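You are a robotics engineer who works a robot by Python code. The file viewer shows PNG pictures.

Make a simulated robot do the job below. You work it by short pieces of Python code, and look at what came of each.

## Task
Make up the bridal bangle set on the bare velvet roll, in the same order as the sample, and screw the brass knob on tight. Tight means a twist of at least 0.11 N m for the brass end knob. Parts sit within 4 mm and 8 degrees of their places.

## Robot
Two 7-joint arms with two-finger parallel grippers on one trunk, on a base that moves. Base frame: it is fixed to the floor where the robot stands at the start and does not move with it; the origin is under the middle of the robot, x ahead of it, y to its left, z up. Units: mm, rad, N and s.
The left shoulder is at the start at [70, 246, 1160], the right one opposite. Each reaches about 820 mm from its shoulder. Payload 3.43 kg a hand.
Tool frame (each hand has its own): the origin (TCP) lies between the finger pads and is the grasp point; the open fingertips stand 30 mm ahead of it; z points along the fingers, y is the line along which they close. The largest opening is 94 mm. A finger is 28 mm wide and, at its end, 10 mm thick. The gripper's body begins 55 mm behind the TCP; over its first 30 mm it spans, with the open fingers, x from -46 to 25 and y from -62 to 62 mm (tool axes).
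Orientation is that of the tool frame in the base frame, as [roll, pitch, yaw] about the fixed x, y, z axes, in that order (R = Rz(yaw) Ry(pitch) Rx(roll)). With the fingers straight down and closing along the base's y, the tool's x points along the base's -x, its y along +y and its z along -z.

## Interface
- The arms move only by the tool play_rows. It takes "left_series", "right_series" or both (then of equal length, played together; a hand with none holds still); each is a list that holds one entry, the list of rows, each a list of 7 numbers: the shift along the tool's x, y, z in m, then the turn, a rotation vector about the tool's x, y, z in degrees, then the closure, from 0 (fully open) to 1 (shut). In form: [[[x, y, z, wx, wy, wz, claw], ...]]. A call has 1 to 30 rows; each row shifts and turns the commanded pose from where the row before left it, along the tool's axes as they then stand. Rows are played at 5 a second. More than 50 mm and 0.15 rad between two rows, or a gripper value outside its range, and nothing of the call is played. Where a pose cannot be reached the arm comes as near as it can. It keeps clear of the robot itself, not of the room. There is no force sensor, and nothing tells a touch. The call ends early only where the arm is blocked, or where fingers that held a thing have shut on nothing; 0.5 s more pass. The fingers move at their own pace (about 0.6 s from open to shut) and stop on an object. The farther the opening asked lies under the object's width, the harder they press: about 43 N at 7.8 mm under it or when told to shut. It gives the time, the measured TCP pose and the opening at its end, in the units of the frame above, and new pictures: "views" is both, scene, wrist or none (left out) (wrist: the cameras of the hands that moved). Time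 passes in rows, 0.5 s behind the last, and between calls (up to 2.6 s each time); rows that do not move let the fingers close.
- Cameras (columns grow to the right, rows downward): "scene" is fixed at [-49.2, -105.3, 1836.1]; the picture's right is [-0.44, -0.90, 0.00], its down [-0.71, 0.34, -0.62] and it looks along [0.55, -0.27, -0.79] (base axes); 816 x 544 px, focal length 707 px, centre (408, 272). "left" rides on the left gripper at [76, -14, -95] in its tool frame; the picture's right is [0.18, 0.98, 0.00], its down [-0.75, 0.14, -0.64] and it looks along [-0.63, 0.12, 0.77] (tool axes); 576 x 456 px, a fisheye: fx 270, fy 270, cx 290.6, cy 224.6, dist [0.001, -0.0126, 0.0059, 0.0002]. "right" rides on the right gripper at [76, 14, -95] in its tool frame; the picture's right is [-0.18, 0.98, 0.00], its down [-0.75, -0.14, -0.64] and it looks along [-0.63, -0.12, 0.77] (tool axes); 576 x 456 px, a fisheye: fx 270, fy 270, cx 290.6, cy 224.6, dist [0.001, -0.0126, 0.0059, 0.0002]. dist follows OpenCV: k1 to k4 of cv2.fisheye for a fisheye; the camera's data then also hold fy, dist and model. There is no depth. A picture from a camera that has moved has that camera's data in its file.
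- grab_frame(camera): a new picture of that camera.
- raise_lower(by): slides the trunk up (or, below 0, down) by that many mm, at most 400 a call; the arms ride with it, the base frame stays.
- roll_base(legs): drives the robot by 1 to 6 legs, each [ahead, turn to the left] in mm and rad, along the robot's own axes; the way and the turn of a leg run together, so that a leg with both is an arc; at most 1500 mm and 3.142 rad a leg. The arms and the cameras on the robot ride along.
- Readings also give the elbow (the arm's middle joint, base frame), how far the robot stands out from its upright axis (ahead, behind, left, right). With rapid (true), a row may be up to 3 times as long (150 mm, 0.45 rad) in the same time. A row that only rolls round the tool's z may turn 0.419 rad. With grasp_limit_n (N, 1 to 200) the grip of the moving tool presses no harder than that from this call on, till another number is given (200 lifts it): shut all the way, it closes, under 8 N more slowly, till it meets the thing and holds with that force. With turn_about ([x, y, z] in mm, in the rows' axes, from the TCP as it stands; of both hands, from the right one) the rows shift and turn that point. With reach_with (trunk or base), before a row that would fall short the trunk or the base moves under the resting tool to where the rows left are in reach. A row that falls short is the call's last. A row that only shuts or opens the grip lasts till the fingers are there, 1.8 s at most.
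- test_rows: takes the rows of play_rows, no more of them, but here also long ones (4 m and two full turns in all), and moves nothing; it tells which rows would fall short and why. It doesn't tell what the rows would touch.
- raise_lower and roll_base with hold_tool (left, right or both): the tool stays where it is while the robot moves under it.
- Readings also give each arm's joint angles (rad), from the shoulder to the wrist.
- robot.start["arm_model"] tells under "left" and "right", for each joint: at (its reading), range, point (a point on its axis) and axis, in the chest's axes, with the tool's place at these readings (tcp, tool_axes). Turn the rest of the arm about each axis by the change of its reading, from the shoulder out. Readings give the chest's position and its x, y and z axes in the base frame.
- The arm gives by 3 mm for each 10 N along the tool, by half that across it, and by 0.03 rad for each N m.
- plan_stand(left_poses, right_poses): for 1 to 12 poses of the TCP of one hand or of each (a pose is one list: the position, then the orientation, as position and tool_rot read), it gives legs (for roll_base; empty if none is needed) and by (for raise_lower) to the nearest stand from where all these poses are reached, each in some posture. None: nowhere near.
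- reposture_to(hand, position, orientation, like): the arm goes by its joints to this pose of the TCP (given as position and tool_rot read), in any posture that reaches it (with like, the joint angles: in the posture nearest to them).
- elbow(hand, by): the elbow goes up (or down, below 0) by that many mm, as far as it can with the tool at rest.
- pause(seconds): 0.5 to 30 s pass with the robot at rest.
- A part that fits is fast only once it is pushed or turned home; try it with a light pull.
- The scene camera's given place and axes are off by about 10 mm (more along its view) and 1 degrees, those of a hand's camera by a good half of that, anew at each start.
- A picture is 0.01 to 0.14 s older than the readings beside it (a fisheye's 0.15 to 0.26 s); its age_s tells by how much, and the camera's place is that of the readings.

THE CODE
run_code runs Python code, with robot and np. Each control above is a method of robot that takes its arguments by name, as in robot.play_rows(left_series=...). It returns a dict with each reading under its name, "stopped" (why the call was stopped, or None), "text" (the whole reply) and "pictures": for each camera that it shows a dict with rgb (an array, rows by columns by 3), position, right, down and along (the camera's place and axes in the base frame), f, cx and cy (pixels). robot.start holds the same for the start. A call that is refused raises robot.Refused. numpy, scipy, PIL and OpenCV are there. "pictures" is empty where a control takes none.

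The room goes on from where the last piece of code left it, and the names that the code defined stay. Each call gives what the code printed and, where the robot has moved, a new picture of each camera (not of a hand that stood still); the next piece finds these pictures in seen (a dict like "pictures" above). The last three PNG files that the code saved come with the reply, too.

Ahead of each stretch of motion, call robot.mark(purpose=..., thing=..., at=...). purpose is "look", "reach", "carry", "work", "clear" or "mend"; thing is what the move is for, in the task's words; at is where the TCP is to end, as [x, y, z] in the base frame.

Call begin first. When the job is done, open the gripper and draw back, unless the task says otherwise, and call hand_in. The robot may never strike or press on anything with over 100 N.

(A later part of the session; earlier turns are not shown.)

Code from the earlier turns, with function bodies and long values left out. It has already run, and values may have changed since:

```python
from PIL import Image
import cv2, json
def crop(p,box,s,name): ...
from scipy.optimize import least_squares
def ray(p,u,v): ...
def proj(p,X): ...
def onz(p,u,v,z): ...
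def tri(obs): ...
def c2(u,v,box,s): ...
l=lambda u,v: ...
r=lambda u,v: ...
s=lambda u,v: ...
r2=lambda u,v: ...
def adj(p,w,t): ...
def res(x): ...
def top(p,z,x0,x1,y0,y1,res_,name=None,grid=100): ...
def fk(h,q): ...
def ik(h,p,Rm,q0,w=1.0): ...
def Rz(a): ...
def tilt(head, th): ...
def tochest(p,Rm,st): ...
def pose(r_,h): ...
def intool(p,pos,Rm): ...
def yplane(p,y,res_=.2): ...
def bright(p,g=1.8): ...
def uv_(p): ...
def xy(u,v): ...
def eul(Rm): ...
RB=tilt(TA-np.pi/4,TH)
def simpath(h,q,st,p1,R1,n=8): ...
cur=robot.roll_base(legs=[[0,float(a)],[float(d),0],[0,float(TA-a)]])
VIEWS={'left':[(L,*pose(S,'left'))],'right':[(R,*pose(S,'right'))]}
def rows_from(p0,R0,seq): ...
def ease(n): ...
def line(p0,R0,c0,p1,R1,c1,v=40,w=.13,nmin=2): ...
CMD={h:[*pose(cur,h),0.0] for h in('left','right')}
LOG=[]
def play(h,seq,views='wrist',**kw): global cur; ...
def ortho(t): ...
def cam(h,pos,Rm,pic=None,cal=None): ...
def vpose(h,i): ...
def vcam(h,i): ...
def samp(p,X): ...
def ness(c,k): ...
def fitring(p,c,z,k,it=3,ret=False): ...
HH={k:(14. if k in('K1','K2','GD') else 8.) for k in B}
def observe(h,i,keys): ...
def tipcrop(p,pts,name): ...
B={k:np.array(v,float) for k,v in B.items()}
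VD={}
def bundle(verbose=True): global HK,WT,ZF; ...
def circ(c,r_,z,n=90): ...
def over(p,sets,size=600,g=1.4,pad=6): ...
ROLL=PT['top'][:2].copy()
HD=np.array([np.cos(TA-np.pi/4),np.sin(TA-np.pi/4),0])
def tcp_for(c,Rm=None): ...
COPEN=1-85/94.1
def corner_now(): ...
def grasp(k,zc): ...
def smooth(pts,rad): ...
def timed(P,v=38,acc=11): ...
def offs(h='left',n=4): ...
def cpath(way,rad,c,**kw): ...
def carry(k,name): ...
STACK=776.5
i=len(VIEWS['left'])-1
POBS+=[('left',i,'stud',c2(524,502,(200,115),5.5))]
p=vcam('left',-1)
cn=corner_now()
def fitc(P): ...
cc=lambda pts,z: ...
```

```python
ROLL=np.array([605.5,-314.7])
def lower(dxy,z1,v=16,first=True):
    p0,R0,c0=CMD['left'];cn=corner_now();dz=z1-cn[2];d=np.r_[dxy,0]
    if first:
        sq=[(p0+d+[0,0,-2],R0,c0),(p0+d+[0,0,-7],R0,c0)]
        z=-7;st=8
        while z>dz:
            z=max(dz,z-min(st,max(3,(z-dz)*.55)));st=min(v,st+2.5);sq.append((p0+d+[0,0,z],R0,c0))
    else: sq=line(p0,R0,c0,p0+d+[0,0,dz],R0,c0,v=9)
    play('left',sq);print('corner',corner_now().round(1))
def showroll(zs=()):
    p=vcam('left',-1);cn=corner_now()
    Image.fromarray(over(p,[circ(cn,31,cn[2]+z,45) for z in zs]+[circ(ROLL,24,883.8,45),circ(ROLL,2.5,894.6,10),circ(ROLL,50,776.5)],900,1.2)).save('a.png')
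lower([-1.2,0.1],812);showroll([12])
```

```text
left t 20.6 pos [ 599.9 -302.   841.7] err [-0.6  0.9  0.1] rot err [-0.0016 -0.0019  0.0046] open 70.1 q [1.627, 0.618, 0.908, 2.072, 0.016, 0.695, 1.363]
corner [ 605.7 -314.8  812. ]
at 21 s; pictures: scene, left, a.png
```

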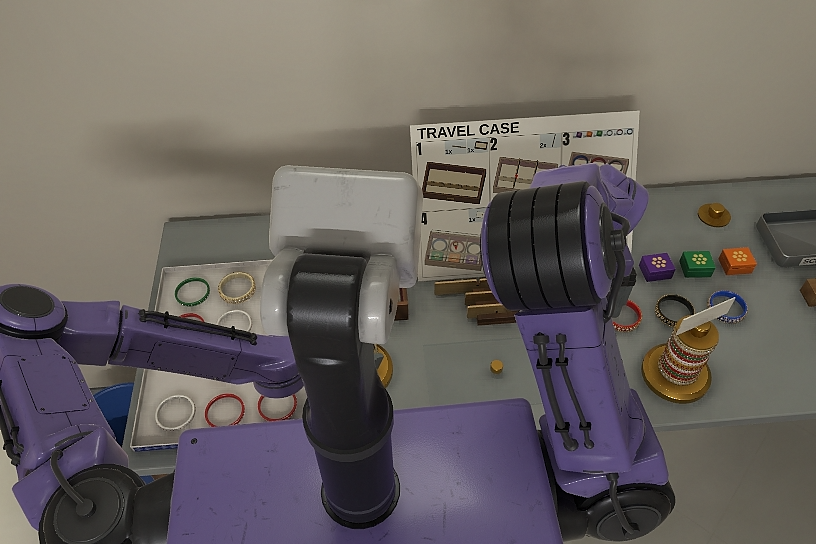

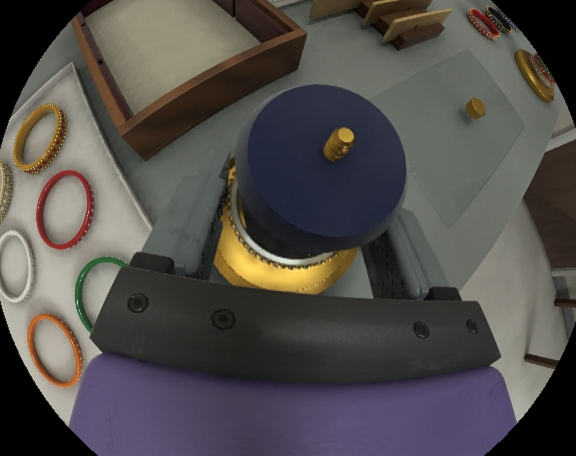

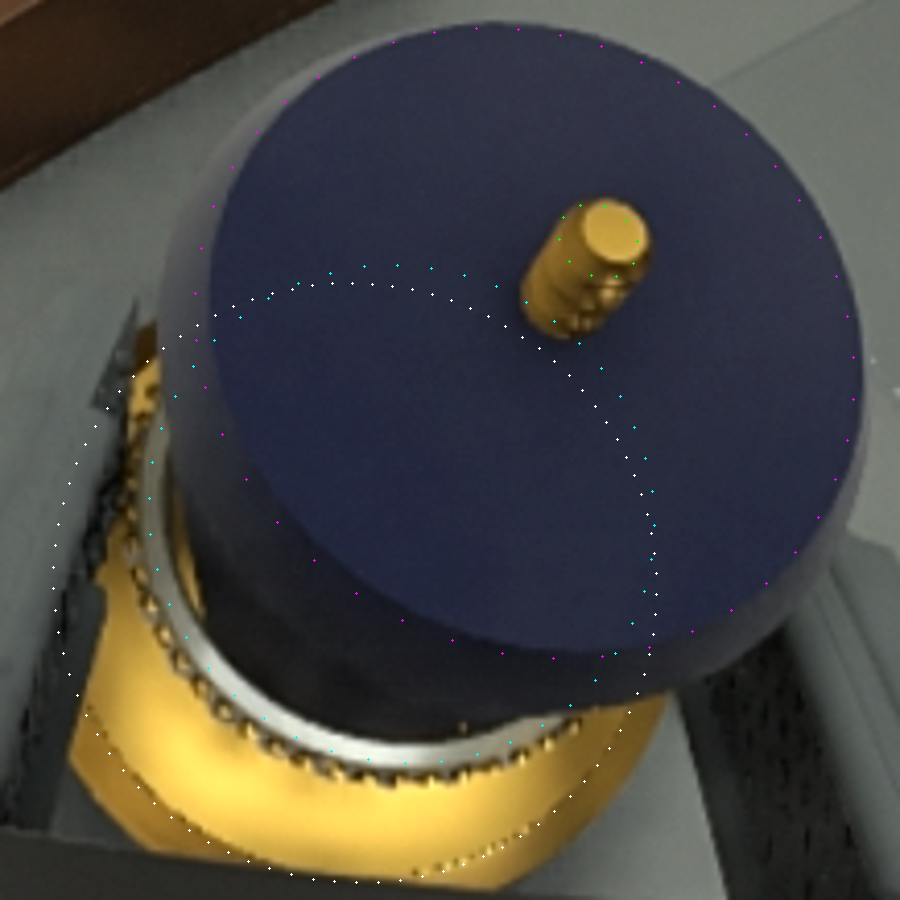

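```python
def vcam2(h,i):
    pos,Rm=vpose(h,i);d=VD.get((h,i%len(VIEWS[h])),np.zeros(6));return cam(h,pos+d[3:],cv2.Rodrigues(d[:3])[0]@Rm,VIEWS[h][i][0])
for v in[('left',0),('left',2),('left',3),('left',4),('right',0),('right',1)]:
    p=vcam2(*v);d=p['position'][:2]-ROLL;a0=np.arctan2(d[1],d[0]);zs=np.arange(765,790,.1);out=[]
    for da in(-.5,0,.5):
        X=np.c_[np.full(len(zs),ROLL[0]+27*np.cos(a0+da)),np.full(len(zs),ROLL[1]+27*np.sin(a0+da)),zs];c=samp(p,X);w=c[:,0]-c[:,2]
        g=-np.gradient(cv2.GaussianBlur(w[:,None],(1,0),0.1,sigmaY=8)[:,0]);out.append(zs[g.argmax()].round(1))
    ts=np.arange(-35,35,.1);X=np.c_[ROLL[0]-np.sin(a0)*ts,ROLL[1]+np.cos(a0)*ts,np.full(len(ts),800 if v==('left',4) else 830)];w=samp(p,X)[:,0];g=np.gradient(cv2.GaussianBlur(w[:,None],(1,0),.1,sigmaY=8)[:,0])
    print(v,out,ts[g.argmin()].round(1),ts[g.argmax()].round(1))
g=robot.grab_frame(camera='right')['pictures']['right'];crop(g,(436,60,576,220),6,'a.png')
```

```text
('left', 0) [np.float64(774.6), np.float64(776.1), np.float64(776.0)] -27.3 27.5
('left', 2) [np.float64(775.4), np.float64(775.6), np.float64(775.7)] -27.6 27.2
('left', 3) [np.float64(775.7), np.float64(766.3), np.float64(775.8)] -27.6 27.4
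('left', 4) [np.float64(766.4), np.float64(766.7), np.float64(766.3)] -26.9 27.9
('right', 0) [np.float64(775.7), np.float64(776.9), np.float64(776.3)] -27.8 27.6
('right', 1) [np.float64(775.9), np.float64(776.3), np.float64(775.8)] -25.9 26.9
at 21 s; pictures: a.png
```

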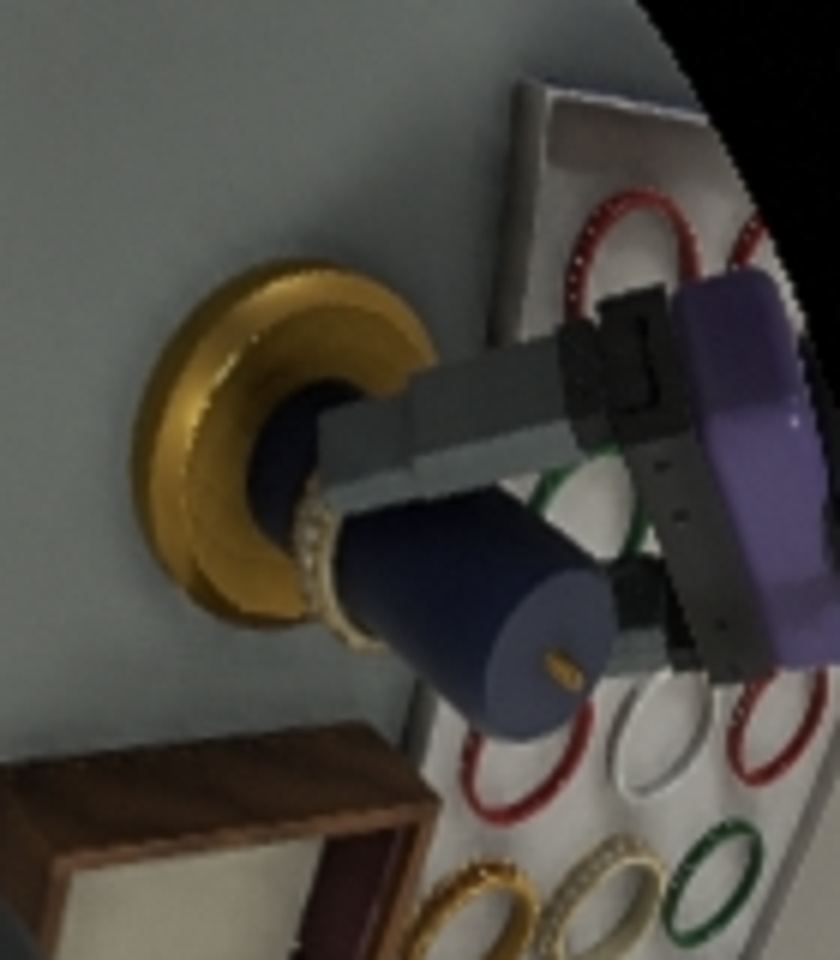

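```python
STACK=776.
lower([0,0],778.4,first=False)
def release_and_go(prev,k,name):
    robot.mark(purpose='clear',thing=prev,at=CMD['left'][0].round().tolist())
    p0,R0,_=CMD['left'];z=corner_now()[2]
    play('left',[(p0,R0,COPEN)],views='none')
    robot.mark(purpose='reach',thing=name,at=tcp_for([*B[k],764]).round().tolist())
    r_=np.r_[ROLL,0];b=np.r_[B[k],0]
    play('left',cpath([r_-62*HD+[0,0,max(z+12,812)],b+[0,0,812],b+[0,0,783]],[32,26],COPEN))
    print('corner',corner_now().round(1))
    i=len(VIEWS['left'])-1;p=vcam('left',i)
    print(k,'known',B[k].round(1),'seen',fitring(p,B[k],766.6+(2.6 if HH[k]>9 or k[0]=='W' else 0),k))
    g=robot.grab_frame(camera='right')['pictures']['right'];crop(g,(446,90,556,200),7,'b.png')
release_and_go('first pale gold bangle','R2','first red bangle');STACK+=14
```

```text
left t 22.0 pos [ 599.  -303.5  808. ] err [-1.5 -0.6 -0.1] rot err [-0.0025 -0.0023  0.0046] open 70.1 q [1.517, 0.599, 0.923, 1.995, -0.08, 0.684, 1.393]
corner [ 605.5 -315.7  778.8]
left t 22.6 pos [ 599.1 -303.6  807.9] err [-1.4 -0.7 -0.2] rot err [-0.0052 -0.0012  0.0022] open 84.9 q [1.515, 0.6, 0.923, 1.995, -0.084, 0.684, 1.395]
left t 24.9 pos [ 598.3 -148.7  812.5] err [-0.5 -0.5 -0.8] rot err [-0.0031 -0.0011  0.0031] open 84.9 q [1.628, 1.18, 0.709, 2.255, -0.225, 0.433, 1.295]
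corner [ 603.9 -160.9  782.8]
R2 known [ 603.3 -160.6] seen (array([ 602.19914818, -161.2117304 ]), np.float64(31.09858734973284), np.float64(1.0), np.float64(0.06299044025676004))
at 25 s; pictures: scene, left, b.png
```

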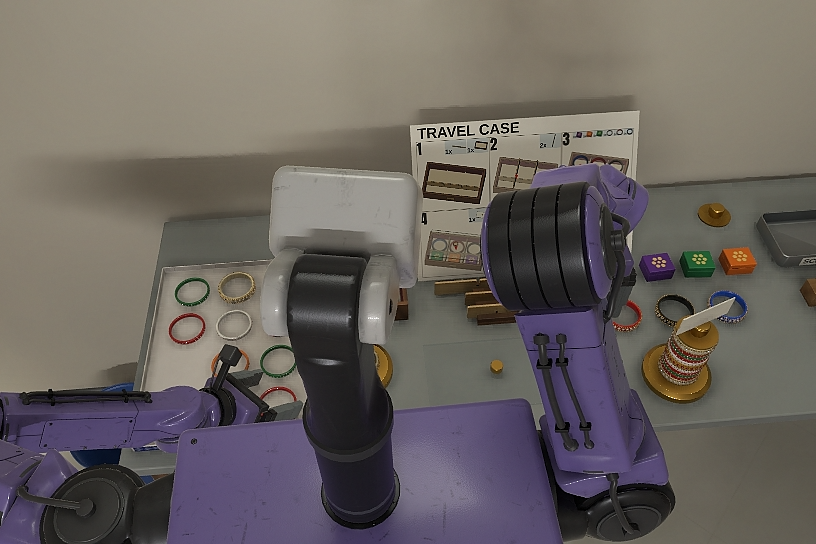

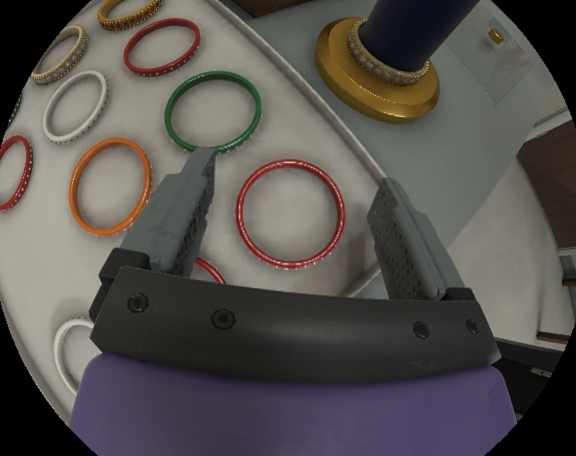

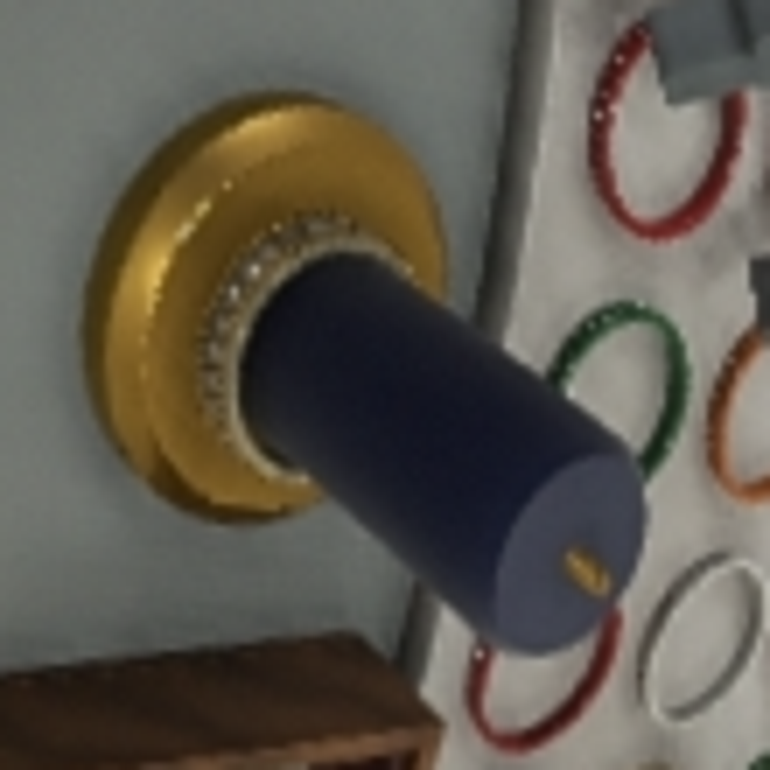

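```python
GR={}
def grasp(k,zc):
    p=vcam('left',-1);zm=766.6+(2.6 if HH[k]>9 or k[0]=='W' else 0)
    c,r_,fr,md=fitring(p,B[k],zm,k)
    if fr<.75 or np.linalg.norm(c-B[k])>3: print('using known centre');c=B[k]
    d=np.r_[c,zc]+.3*HD-corner_now();p0,R0,c0=CMD['left']
    sq=line(p0,R0,c0,p0+d,R0,c0,v=10,nmin=3)
    sq+=[(p0+d,R0,c0),(p0+d,R0,1.0)]
    play('left',sq,grasp_limit_n=8);cn=corner_now()
    c,r_,fr,md=fitring(vcam('left',-1),c,zm,k)
    GR[k]=dict(off=c-cn[:2],dz=cn[2]-762.6,view=len(VIEWS['left'])-1)
    print('corner',cn.round(1),'ring off',GR[k]['off'].round(2),'r',round(r_,2),fr)
    assert 60<cur['left_opening']<75
def findstud(p,z=894.6):
    xs=np.arange(-7,7,.1);X,Y=np.meshgrid(xs+ROLL[0],xs+ROLL[1]);c=samp(p,np.stack([X,Y,np.full(X.shape,z)],-1));w=c[...,0]+c[...,1]
    m=w>.72*w.max();return np.array([X[m].mean(),Y[m].mean()])
def check_top(k):
    p=vcam('left',-1);cn=corner_now();st=findstud(p);g=GR[k]
    zm=cn[2]-g['dz']+4+(2.6 if HH[k]>9 or k[0]=='W' else 0)
    c,r_,fr,md=fitring(p,cn[:2]+g['off'],zm,k)
    print('stud',st.round(2),'ring expected',(cn[:2]+g['off']).round(2),'seen',c.round(2),round(r_,2),round(fr,2))
    a=Image.fromarray(VIEWS['left'][g['view']][0]['rgb']).crop((205,115,385,295)).resize((630,630),Image.BICUBIC)
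    b=Image.fromarray(p['rgb']).crop((205,115,385,295)).resize((630,630),Image.BICUBIC)
    Image.fromarray(np.hstack([a,b])).save('a.png')
    g['corr']=st-(cn[:2]+g['off']);print('corr',g['corr'].round(2))
grasp('R2',763.4);carry('R2','first red bangle');check_top('R2')
```

```text
left t 27.7 pos [ 595.9 -149.1  794.4] err [-1.4 -0.3  0.5] rot err [-0.0049 -0.0019  0.0031] open 65.1 q [1.517, 1.159, 0.773, 2.21, -0.318, 0.44, 1.356]
corner [ 602.  -161.2  764.7] ring off [ 0.63 -2.14] r 31.34 1.0
left t 30.5 pos [ 600.6 -301.9  922.1] err [-0.7  0.2 -0.1] rot err [-0.0052 -0.0012  0.0042] open 65.1 q [1.941, 0.623, 0.85, 2.206, 0.265, 0.66, 1.358]
corner [ 605.8 -313.8  892.1]
stud [ 603.9  -313.74] ring expected [ 606.45 -315.91] seen [ 606.49 -315.77] 30.99 1.0
corr [-2.54  2.18]
at 30 s; pictures: scene, left, a.png
```

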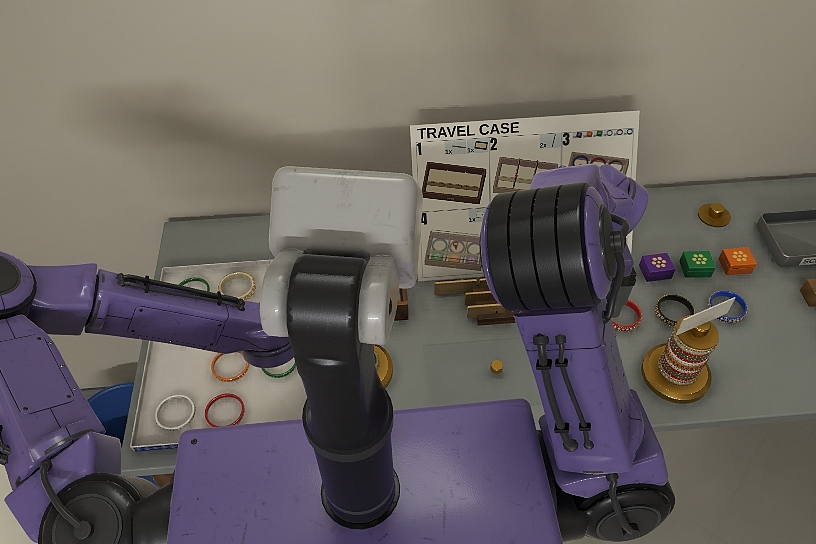

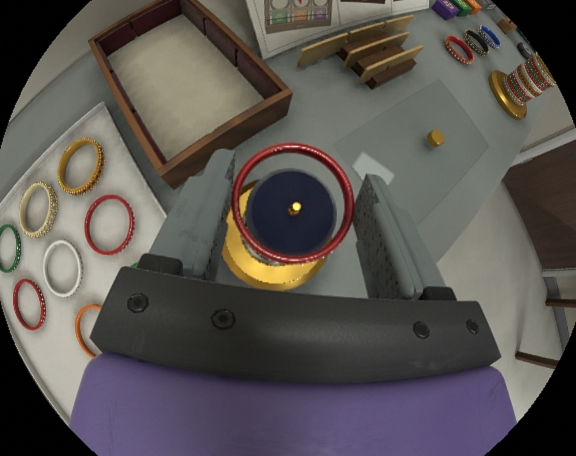

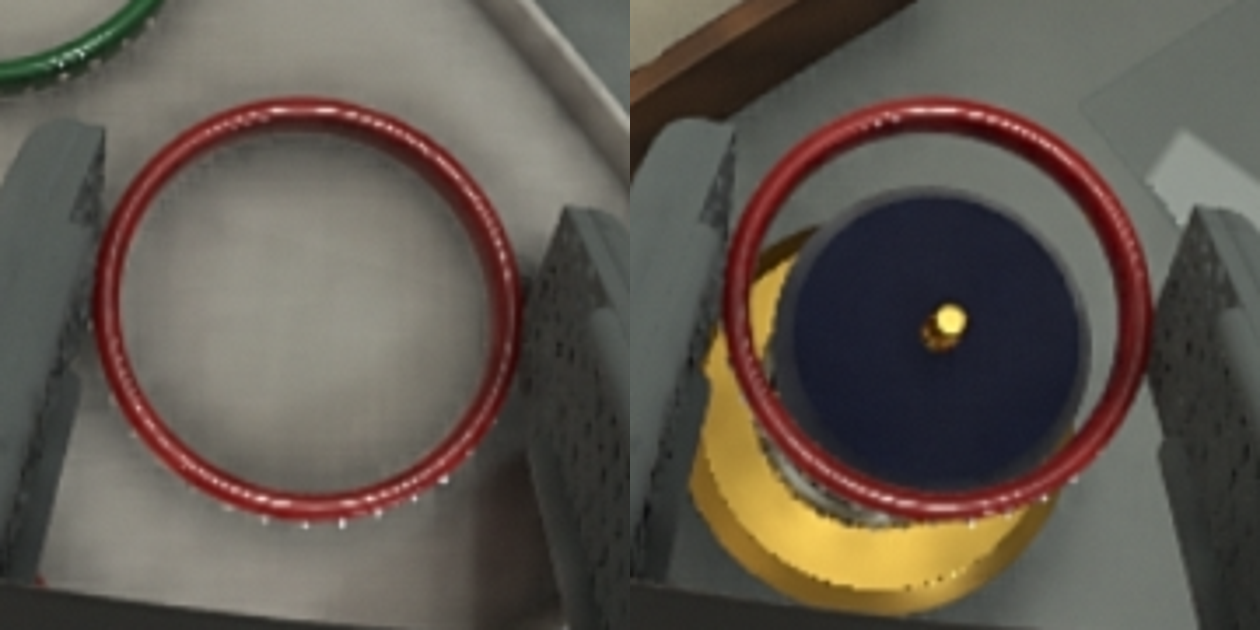

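```python
def place(k,name,nk,nname):
    global STACK
    lower(GR[k]['corr'],STACK+max(GR[k]['dz'],.8)+.8);showroll([4-GR[k]['dz']])
    STACK+=HH[k]
    if nk: release_and_go(name,nk,nname)
ROLL=np.array([604.8,-314.3])
place('R2','first red bangle','G1','first green bangle')
```

```text
left t 32.9 pos [ 598.5 -299.9  823. ] err [-0.2 -0.  -0. ] rot err [-0.0052 -0.0012  0.0022] open 65.1 q [1.597, 0.599, 0.88, 2.04, -0.07, 0.689, 1.433]
corner [ 604.9 -312.3  793.6]
left t 33.5 pos [ 598.6 -299.9  822.8] err [-0.1 -0.  -0.2] rot err [-0.0052 -0.0012  0.0022] open 85.1 q [1.597, 0.597, 0.88, 2.04, -0.07, 0.688, 1.435]
left t 35.7 pos [ 677.7 -179.7  813.2] err [-1.8  0.   0.1] rot err [-0.0052 -0.0012  0.0022] open 85.1 q [1.672, 0.979, 0.759, 1.995, -0.051, 0.271, 1.395]
corner [ 683.8 -192.5  783.1]
G1 known [ 684.3 -191.9] seen (array([ 683.72143878, -192.87092079]), np.float64(30.849911573372022), np.float64(1.0), np.float64(0.07620530293141314))
at 36 s; pictures: scene, left, a.png, b.png
```

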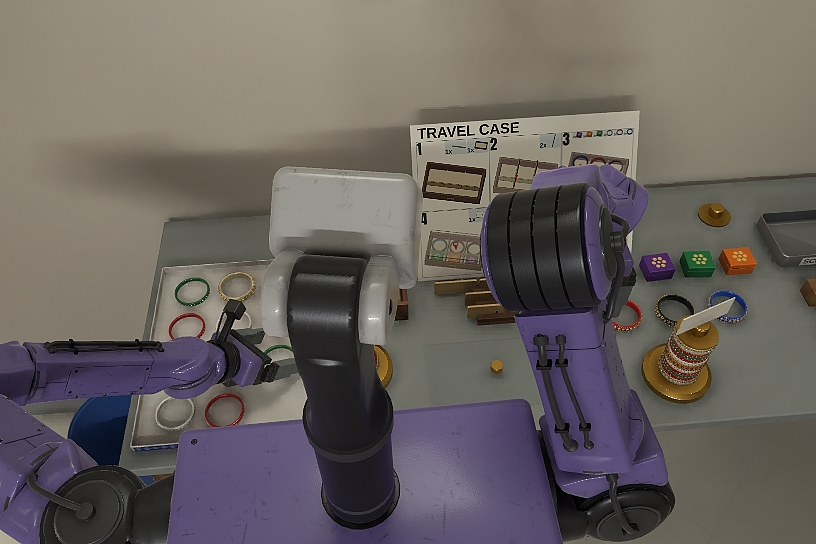

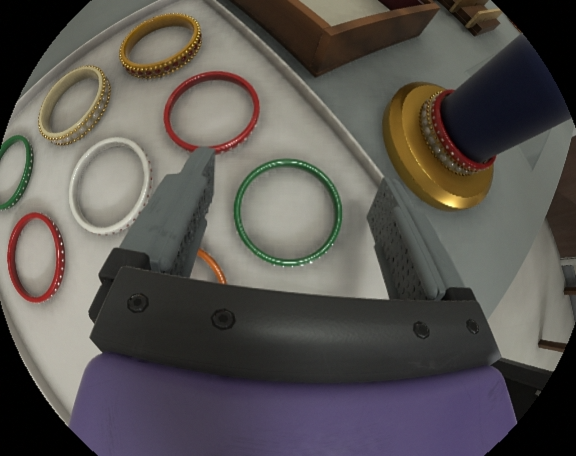

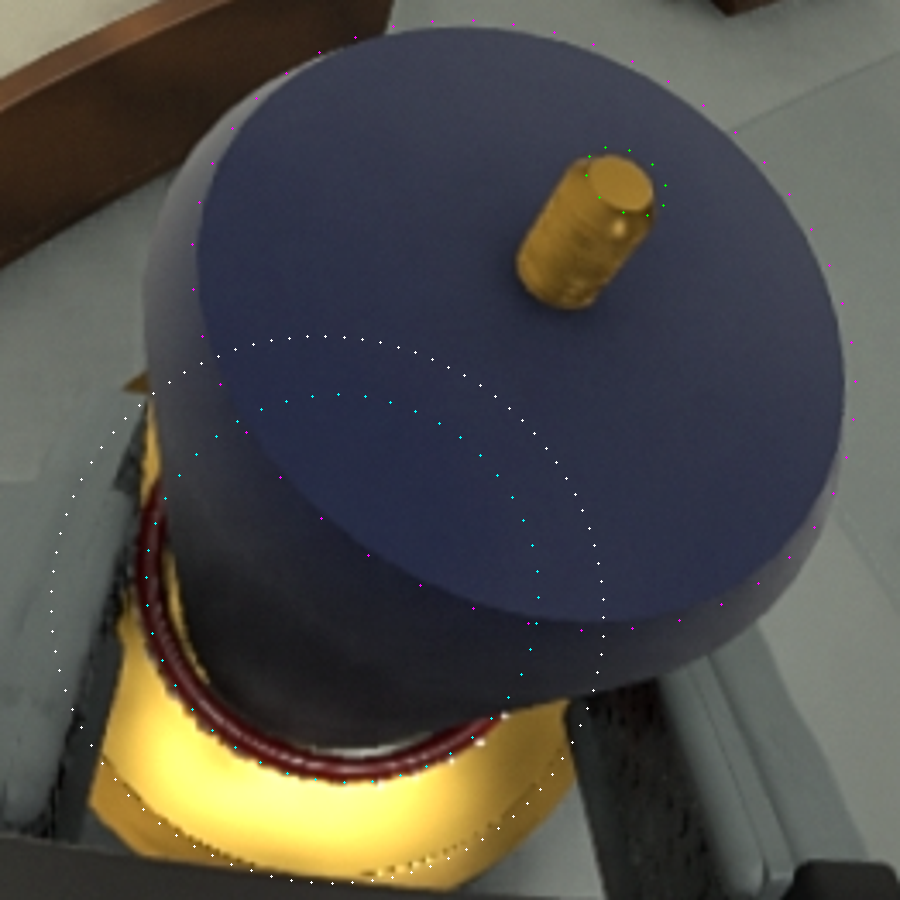

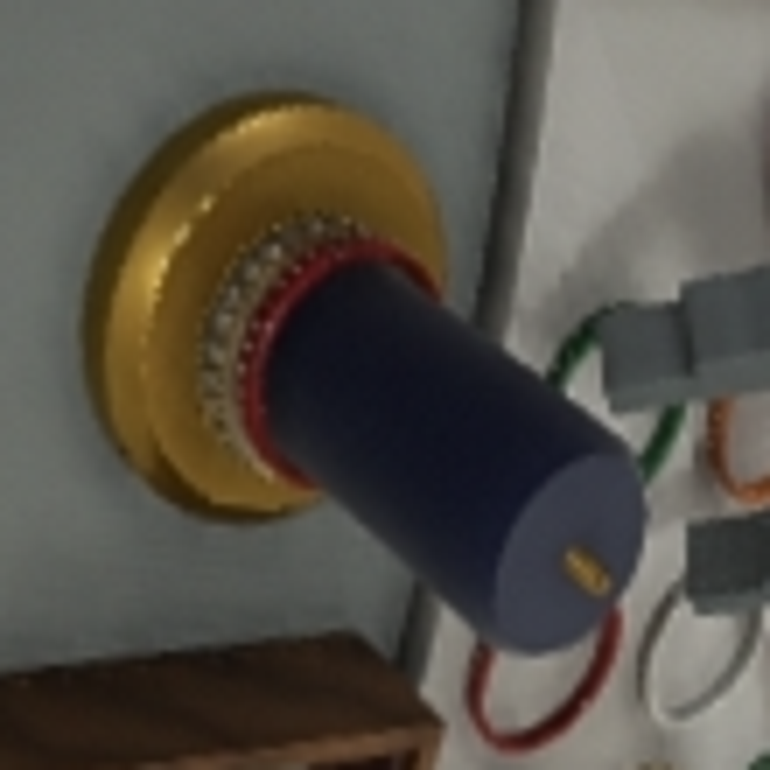

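```python
def carry(k,name):
    robot.mark(purpose='carry',thing=name,at=tcp_for([*ROLL,STACK+2]).round().tolist())
    b=np.r_[B[k],0];r_=np.r_[ROLL-GR[k]['off']+[-.5,.2],0];d=(b-r_)/np.linalg.norm(b-r_);D=np.linalg.norm(b-r_)
    play('left',cpath([b+[0,0,825 if D>220 else 860],r_+d*85+[0,0,922],r_+[0,0,916],r_+[0,0,892]],[45,40,20],1.0))
    print('corner',corner_now().round(1))
grasp('G1',763.1);carry('G1','first green bangle');check_top('G1')
```

```text
left t 38.8 pos [ 677.9 -180.9  794.5] err [-1.7 -0.5  1.4] rot err [-0.0028 -0.0017 -0.0011] open 67.8 q [1.578, 0.969, 0.819, 1.946, -0.096, 0.264, 1.405]
corner [ 683.6 -193.4  764.7] ring off [-0.36 -0.03] r 31.39 1.0
left t 41.5 pos [ 599.1 -302.3  922.7] err [-1.1 -0.4  0.9] rot err [-0.0034 -0.0004 -0.0018] open 67.8 q [2.032, 0.555, 0.764, 2.21, 0.215, 0.616, 1.513]
corner [ 604.6 -314.5  892.7]
stud [ 603.91 -314.98] ring expected [ 604.23 -314.56] seen [ 604.38 -314.3 ] 31.0 1.0
corr [-0.31 -0.41]
at 42 s; pictures: scene, left, a.png
```

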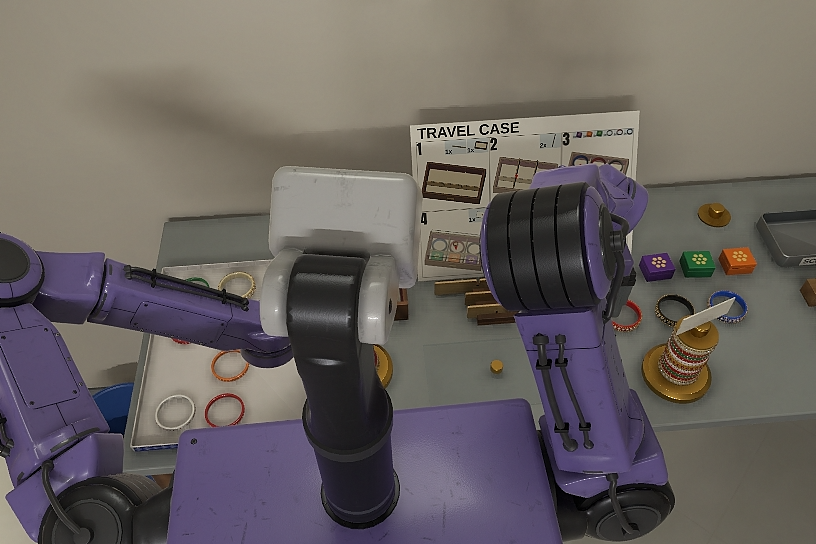

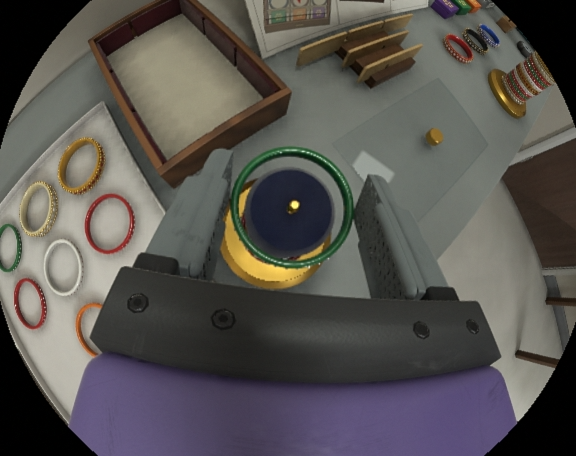

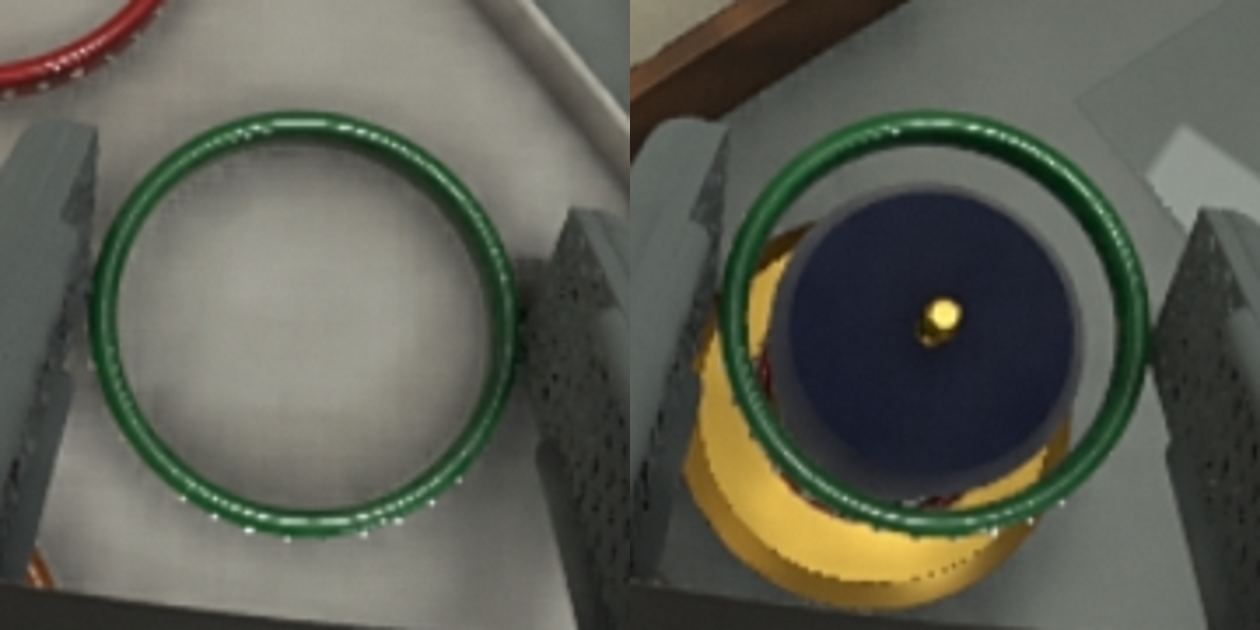

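```python
place('G1','first green bangle','R1','second red bangle')
```

```text
left t 44.1 pos [ 599.2 -302.9  830.8] err [-0.7 -0.6  0.9] rot err [-0.0034 -0.0004 -0.0018] open 67.8 q [1.696, 0.536, 0.801, 2.051, -0.08, 0.677, 1.553]
corner [ 604.9 -315.6  801.2]
left t 44.7 pos [ 599.3 -303.   830.6] err [-0.6 -0.7  0.7] rot err [-0.0004  0.0003 -0.001 ] open 84.7 q [1.698, 0.536, 0.801, 2.051, -0.079, 0.675, 1.553]
left t 47.3 pos [625.1 -64.6 813.2] err [-0.2 -1.3  1.1] rot err [-0.0025  0.0001 -0.0008] open 84.7 q [2.173, 1.388, 0.152, 2.199, -0.225, 0.105, 1.346]
corner [631.5 -76.4 784. ]
R1 known [629.8 -76. ] seen (array([629.35188959, -77.20370809]), np.float64(31.046864400263736), np.float64(1.0), np.float64(0.08959624409876277))
at 47 s; pictures: scene, left, a.png, b.png
```

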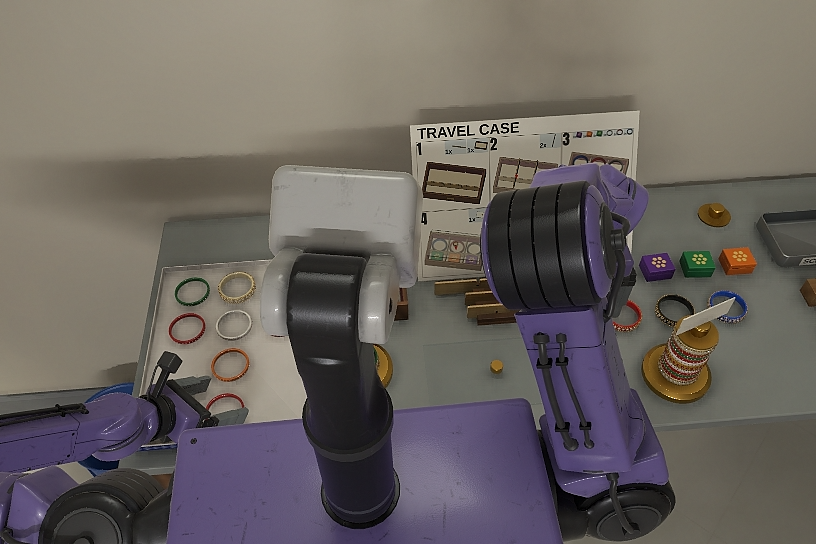

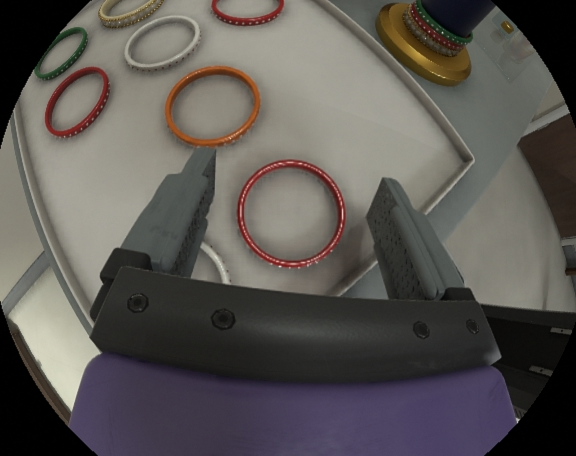

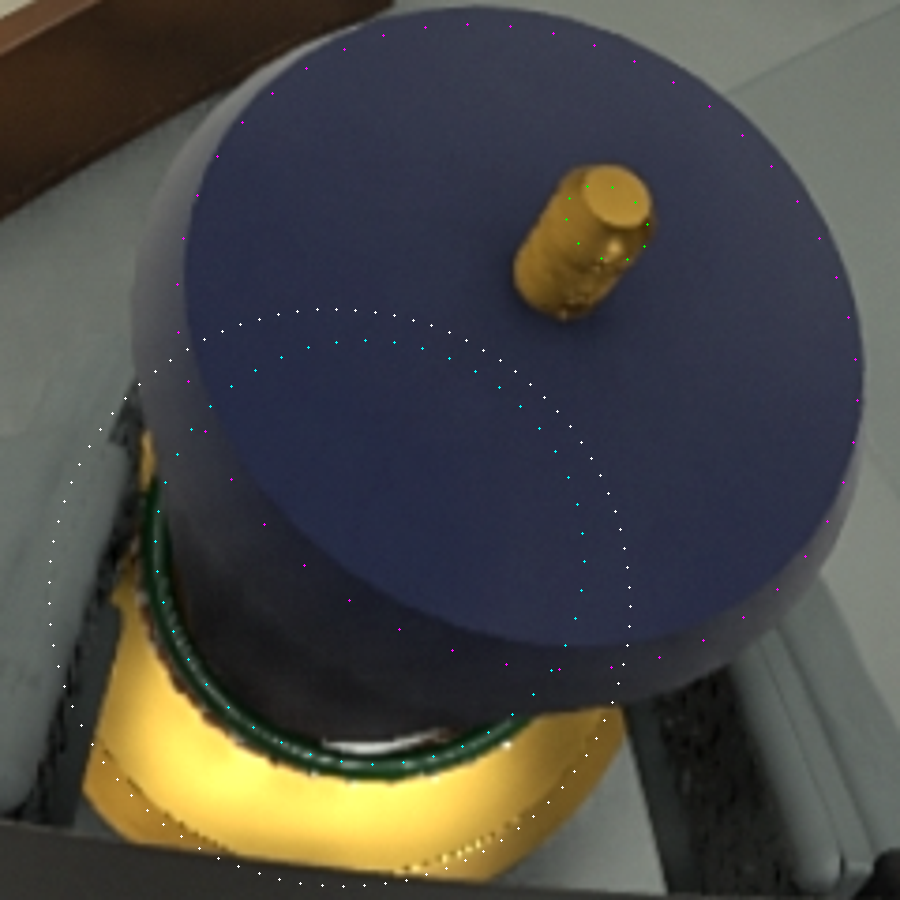

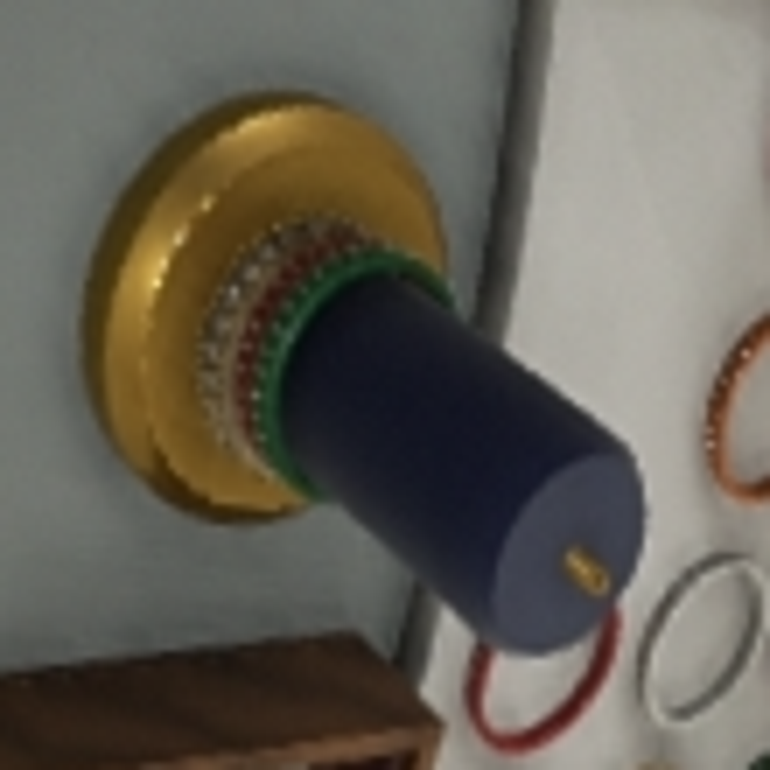

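```python
grasp('R1',764.0);carry('R1','second red bangle');check_top('R1')
st=(161.2,-160.4,-.354,1160.5)
def cond(h,q):
    p,Rm,_=fk(h,q);J=[]
    for i in range(7):
        d=np.zeros(7);d[i]=1e-4;a,b,_=fk(h,q+d);J.append(np.r_[(a-p)/300,cv2.Rodrigues(b@Rm.T)[0].ravel()]/1e-4)
    return np.linalg.svd(np.array(J))[1][-1].round(3)
for k in('R1','W1','W2','R3','G2','K2','GD','R4'):
    q,e,m=simpath('left',np.array(cur['left_joint angles']),st,tcp_for([*B[k],764]),RB);print(k,q.round(2),round(e,1),cond('left',q))
```

```text
left t 50.2 pos [623.3 -65.9 793.8] err [ 0.  -1.5  1.7] rot err [-0.0073 -0.0014 -0.0025] open 66.6 q [1.806, 1.41, 0.483, 2.152, -0.323, 0.108, 1.393]
corner [629.2 -78.  764.2] ring off [-0.79  0.94] r 31.31 1.0
left t 53.2 pos [ 599.  -302.1  919.3] err [-1.  -0.2 -1.7] rot err [-0.0038 -0.002   0.0037] open 66.7 q [2.065, 0.51, 0.721, 2.206, 0.147, 0.604, 1.63]
corner [ 604.2 -314.4  889.9]
stud [ 604.65 -315.09] ring expected [ 603.36 -313.51] seen [ 603.51 -313.27] 30.88 1.0
corr [ 1.28 -1.57]
R1 [ 1.9   1.39  0.39  2.16 -0.45  0.12  1.53] 0.0 0.103
W1 [ 2.73  1.46 -0.43  2.01  0.02 -0.2   1.17] 0.0 0.074
W2 [ 1.56  0.95  0.86  1.56 -0.16 -0.16  1.69] 0.0 0.235
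R3 [ 1.55  1.05  0.86  1.42  0.02 -0.4   1.56] 0.0 0.252
G2 [ 1.44  0.75  0.9   0.93  0.21 -0.64  1.65] 0.0 0.229
K2 [ 1.49  0.67  0.89  1.11  0.11 -0.4   1.69] 0.0 0.281
GD [ 1.52  0.53  0.86  1.18  0.04 -0.21  1.77] 0.0 0.305
R4 [ 1.6   0.75  0.81  1.61 -0.1   0.06  1.67] 0.0 0.27
at 53 s; pictures: scene, left, a.png
```

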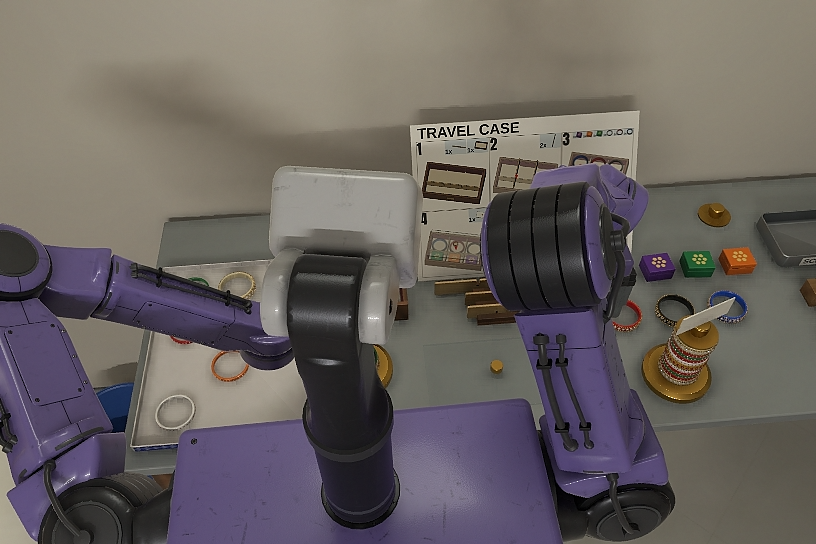

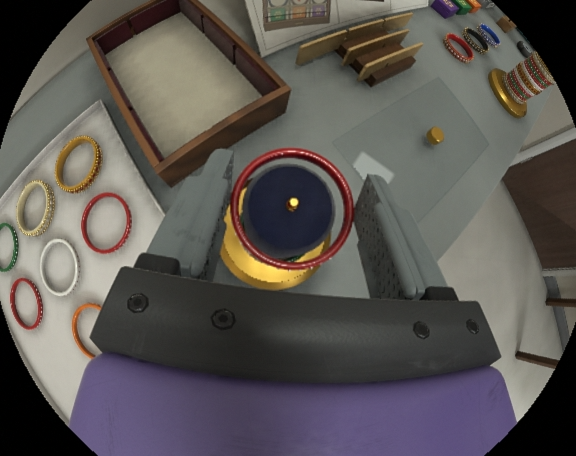

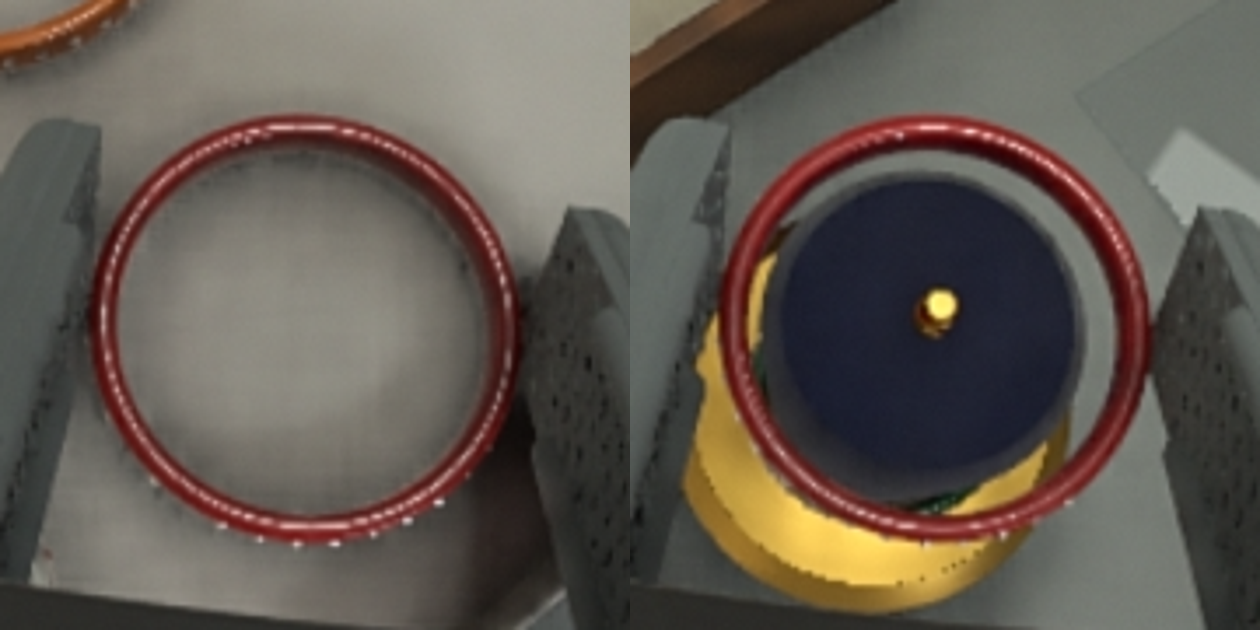

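```python
place('R1','second red bangle','W2','first white bangle')
p=vcam('left',-1);Image.fromarray(over(p,[circ(B['W2'],29,766.6),circ(B['W2'],33,766.6)],700,1.1)).save('a.png')
print(fitring(p,B['K2'],769.2,'K2'),fitring(p,B['R4'],766.6,'R4'))
```

```text
left t 55.5 pos [ 599.8 -304.4  840.1] err [-1.5 -0.9  0.5] rot err [-0.004  -0.0014  0.002 ] open 66.7 q [1.77, 0.497, 0.75, 2.063, -0.098, 0.668, 1.646]
corner [ 605.9 -316.5  810. ]
left t 56.1 pos [ 599.9 -304.4  839.9] err [-1.4 -0.9  0.3] rot err [-0.004  -0.0014  0.002 ] open 84.9 q [1.768, 0.497, 0.752, 2.063, -0.099, 0.668, 1.646]
left t 59.1 pos [ 790.4 -129.   812.2] err [-0.9  0.9 -0.7] rot err [-0.004  -0.0014  0.002 ] open 84.9 q [1.674, 0.955, 0.775, 1.611, -0.08, -0.155, 1.656]
corner [ 796.  -141.4  783.3]
W2 known [ 795.7 -142.9] seen (array([ 795.64824684, -142.45583103]), np.float64(30.597259836513988), np.float64(0.8444444444444444), np.float64(0.10796029665952034))
(array([ 876.60041497, -173.15695474]), np.float64(32.0531008215222), np.float64(0.8777777777777778), np.float64(0.2716172900568594)) (array([ 765.98060235, -221.68963641]), np.float64(30.432697487476535), np.float64(0.9333333333333333), np.float64(0.2208186717134133))
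at 59 s; pictures: scene, left, b.png, a.png
```

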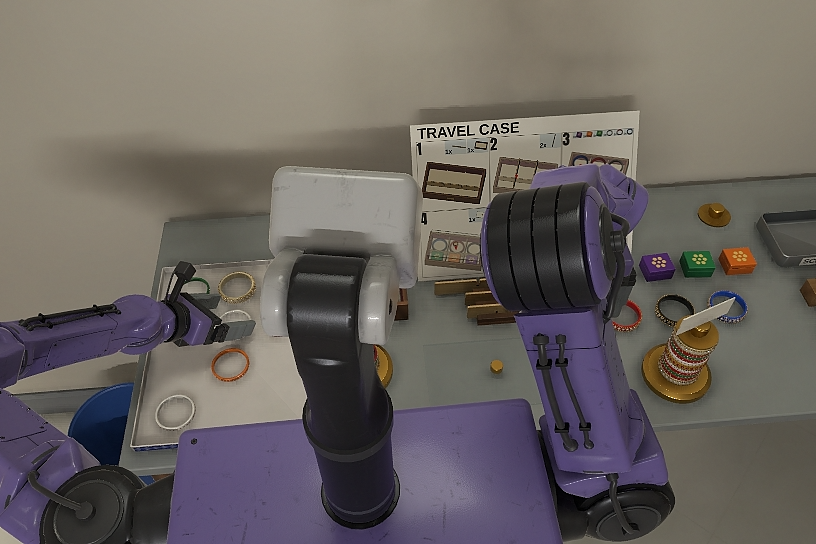

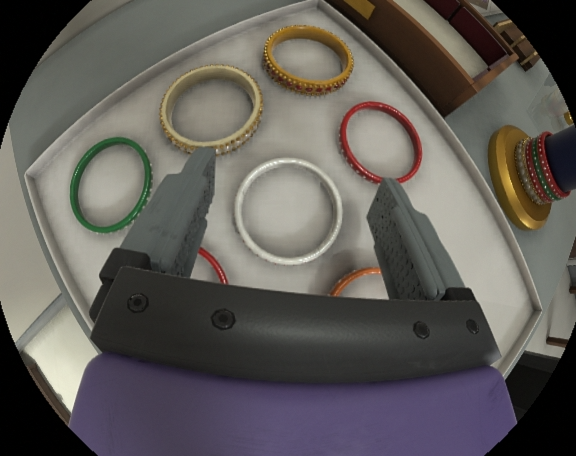

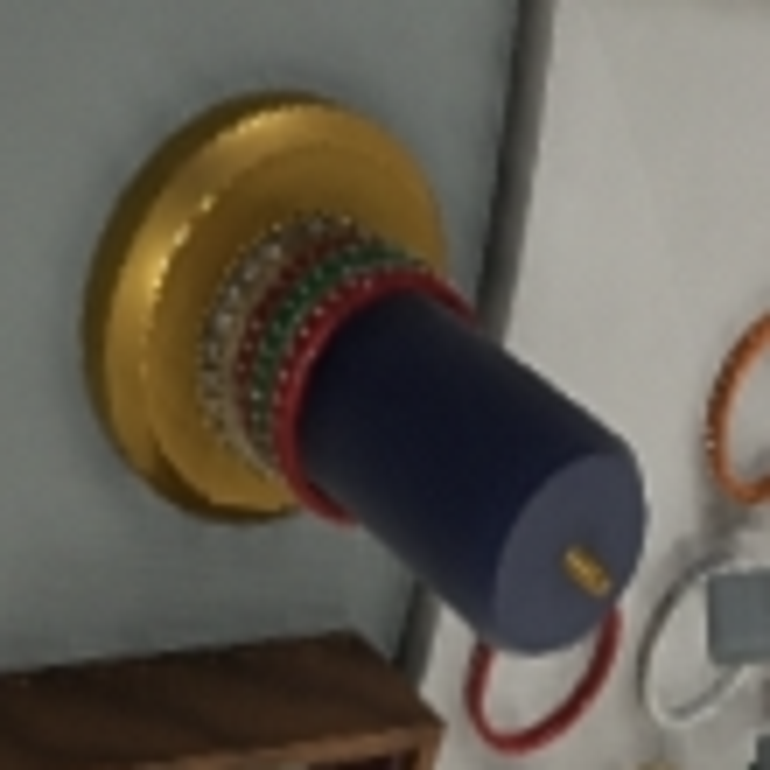

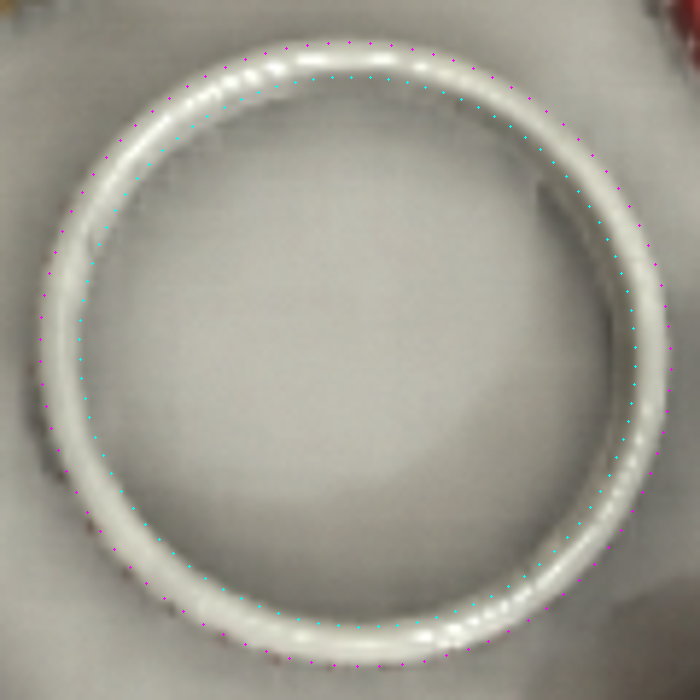

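```python
grasp('W2',764.0);carry('W2','first white bangle');check_top('W2')
```

```text
left t 62.2 pos [ 788.5 -130.1  793.5] err [-2.6  1.1 -0.1] rot err [-0.004  -0.0014  0.002 ] open 67.4 q [1.576, 0.946, 0.846, 1.569, -0.072, -0.15, 1.611]
corner [ 794.9 -142.5  763.9] ring off [-0.29 -0.59] r 30.92 0.5666666666666667
left t 65.4 pos [ 599.9 -302.5  921.7] err [-0.8 -1.  -0.4] rot err [-0.0043 -0.0008  0.0012] open 67.4 q [2.175, 0.398, 0.625, 2.208, 0.03, 0.562, 1.892]
corner [ 605.7 -314.7  892.2]
stud [ 605.3  -314.73] ring expected [ 605.41 -315.26] seen [ 605.81 -315.33] 30.99 0.61
corr [-0.11  0.52]
at 65 s; pictures: scene, left, a.png
```

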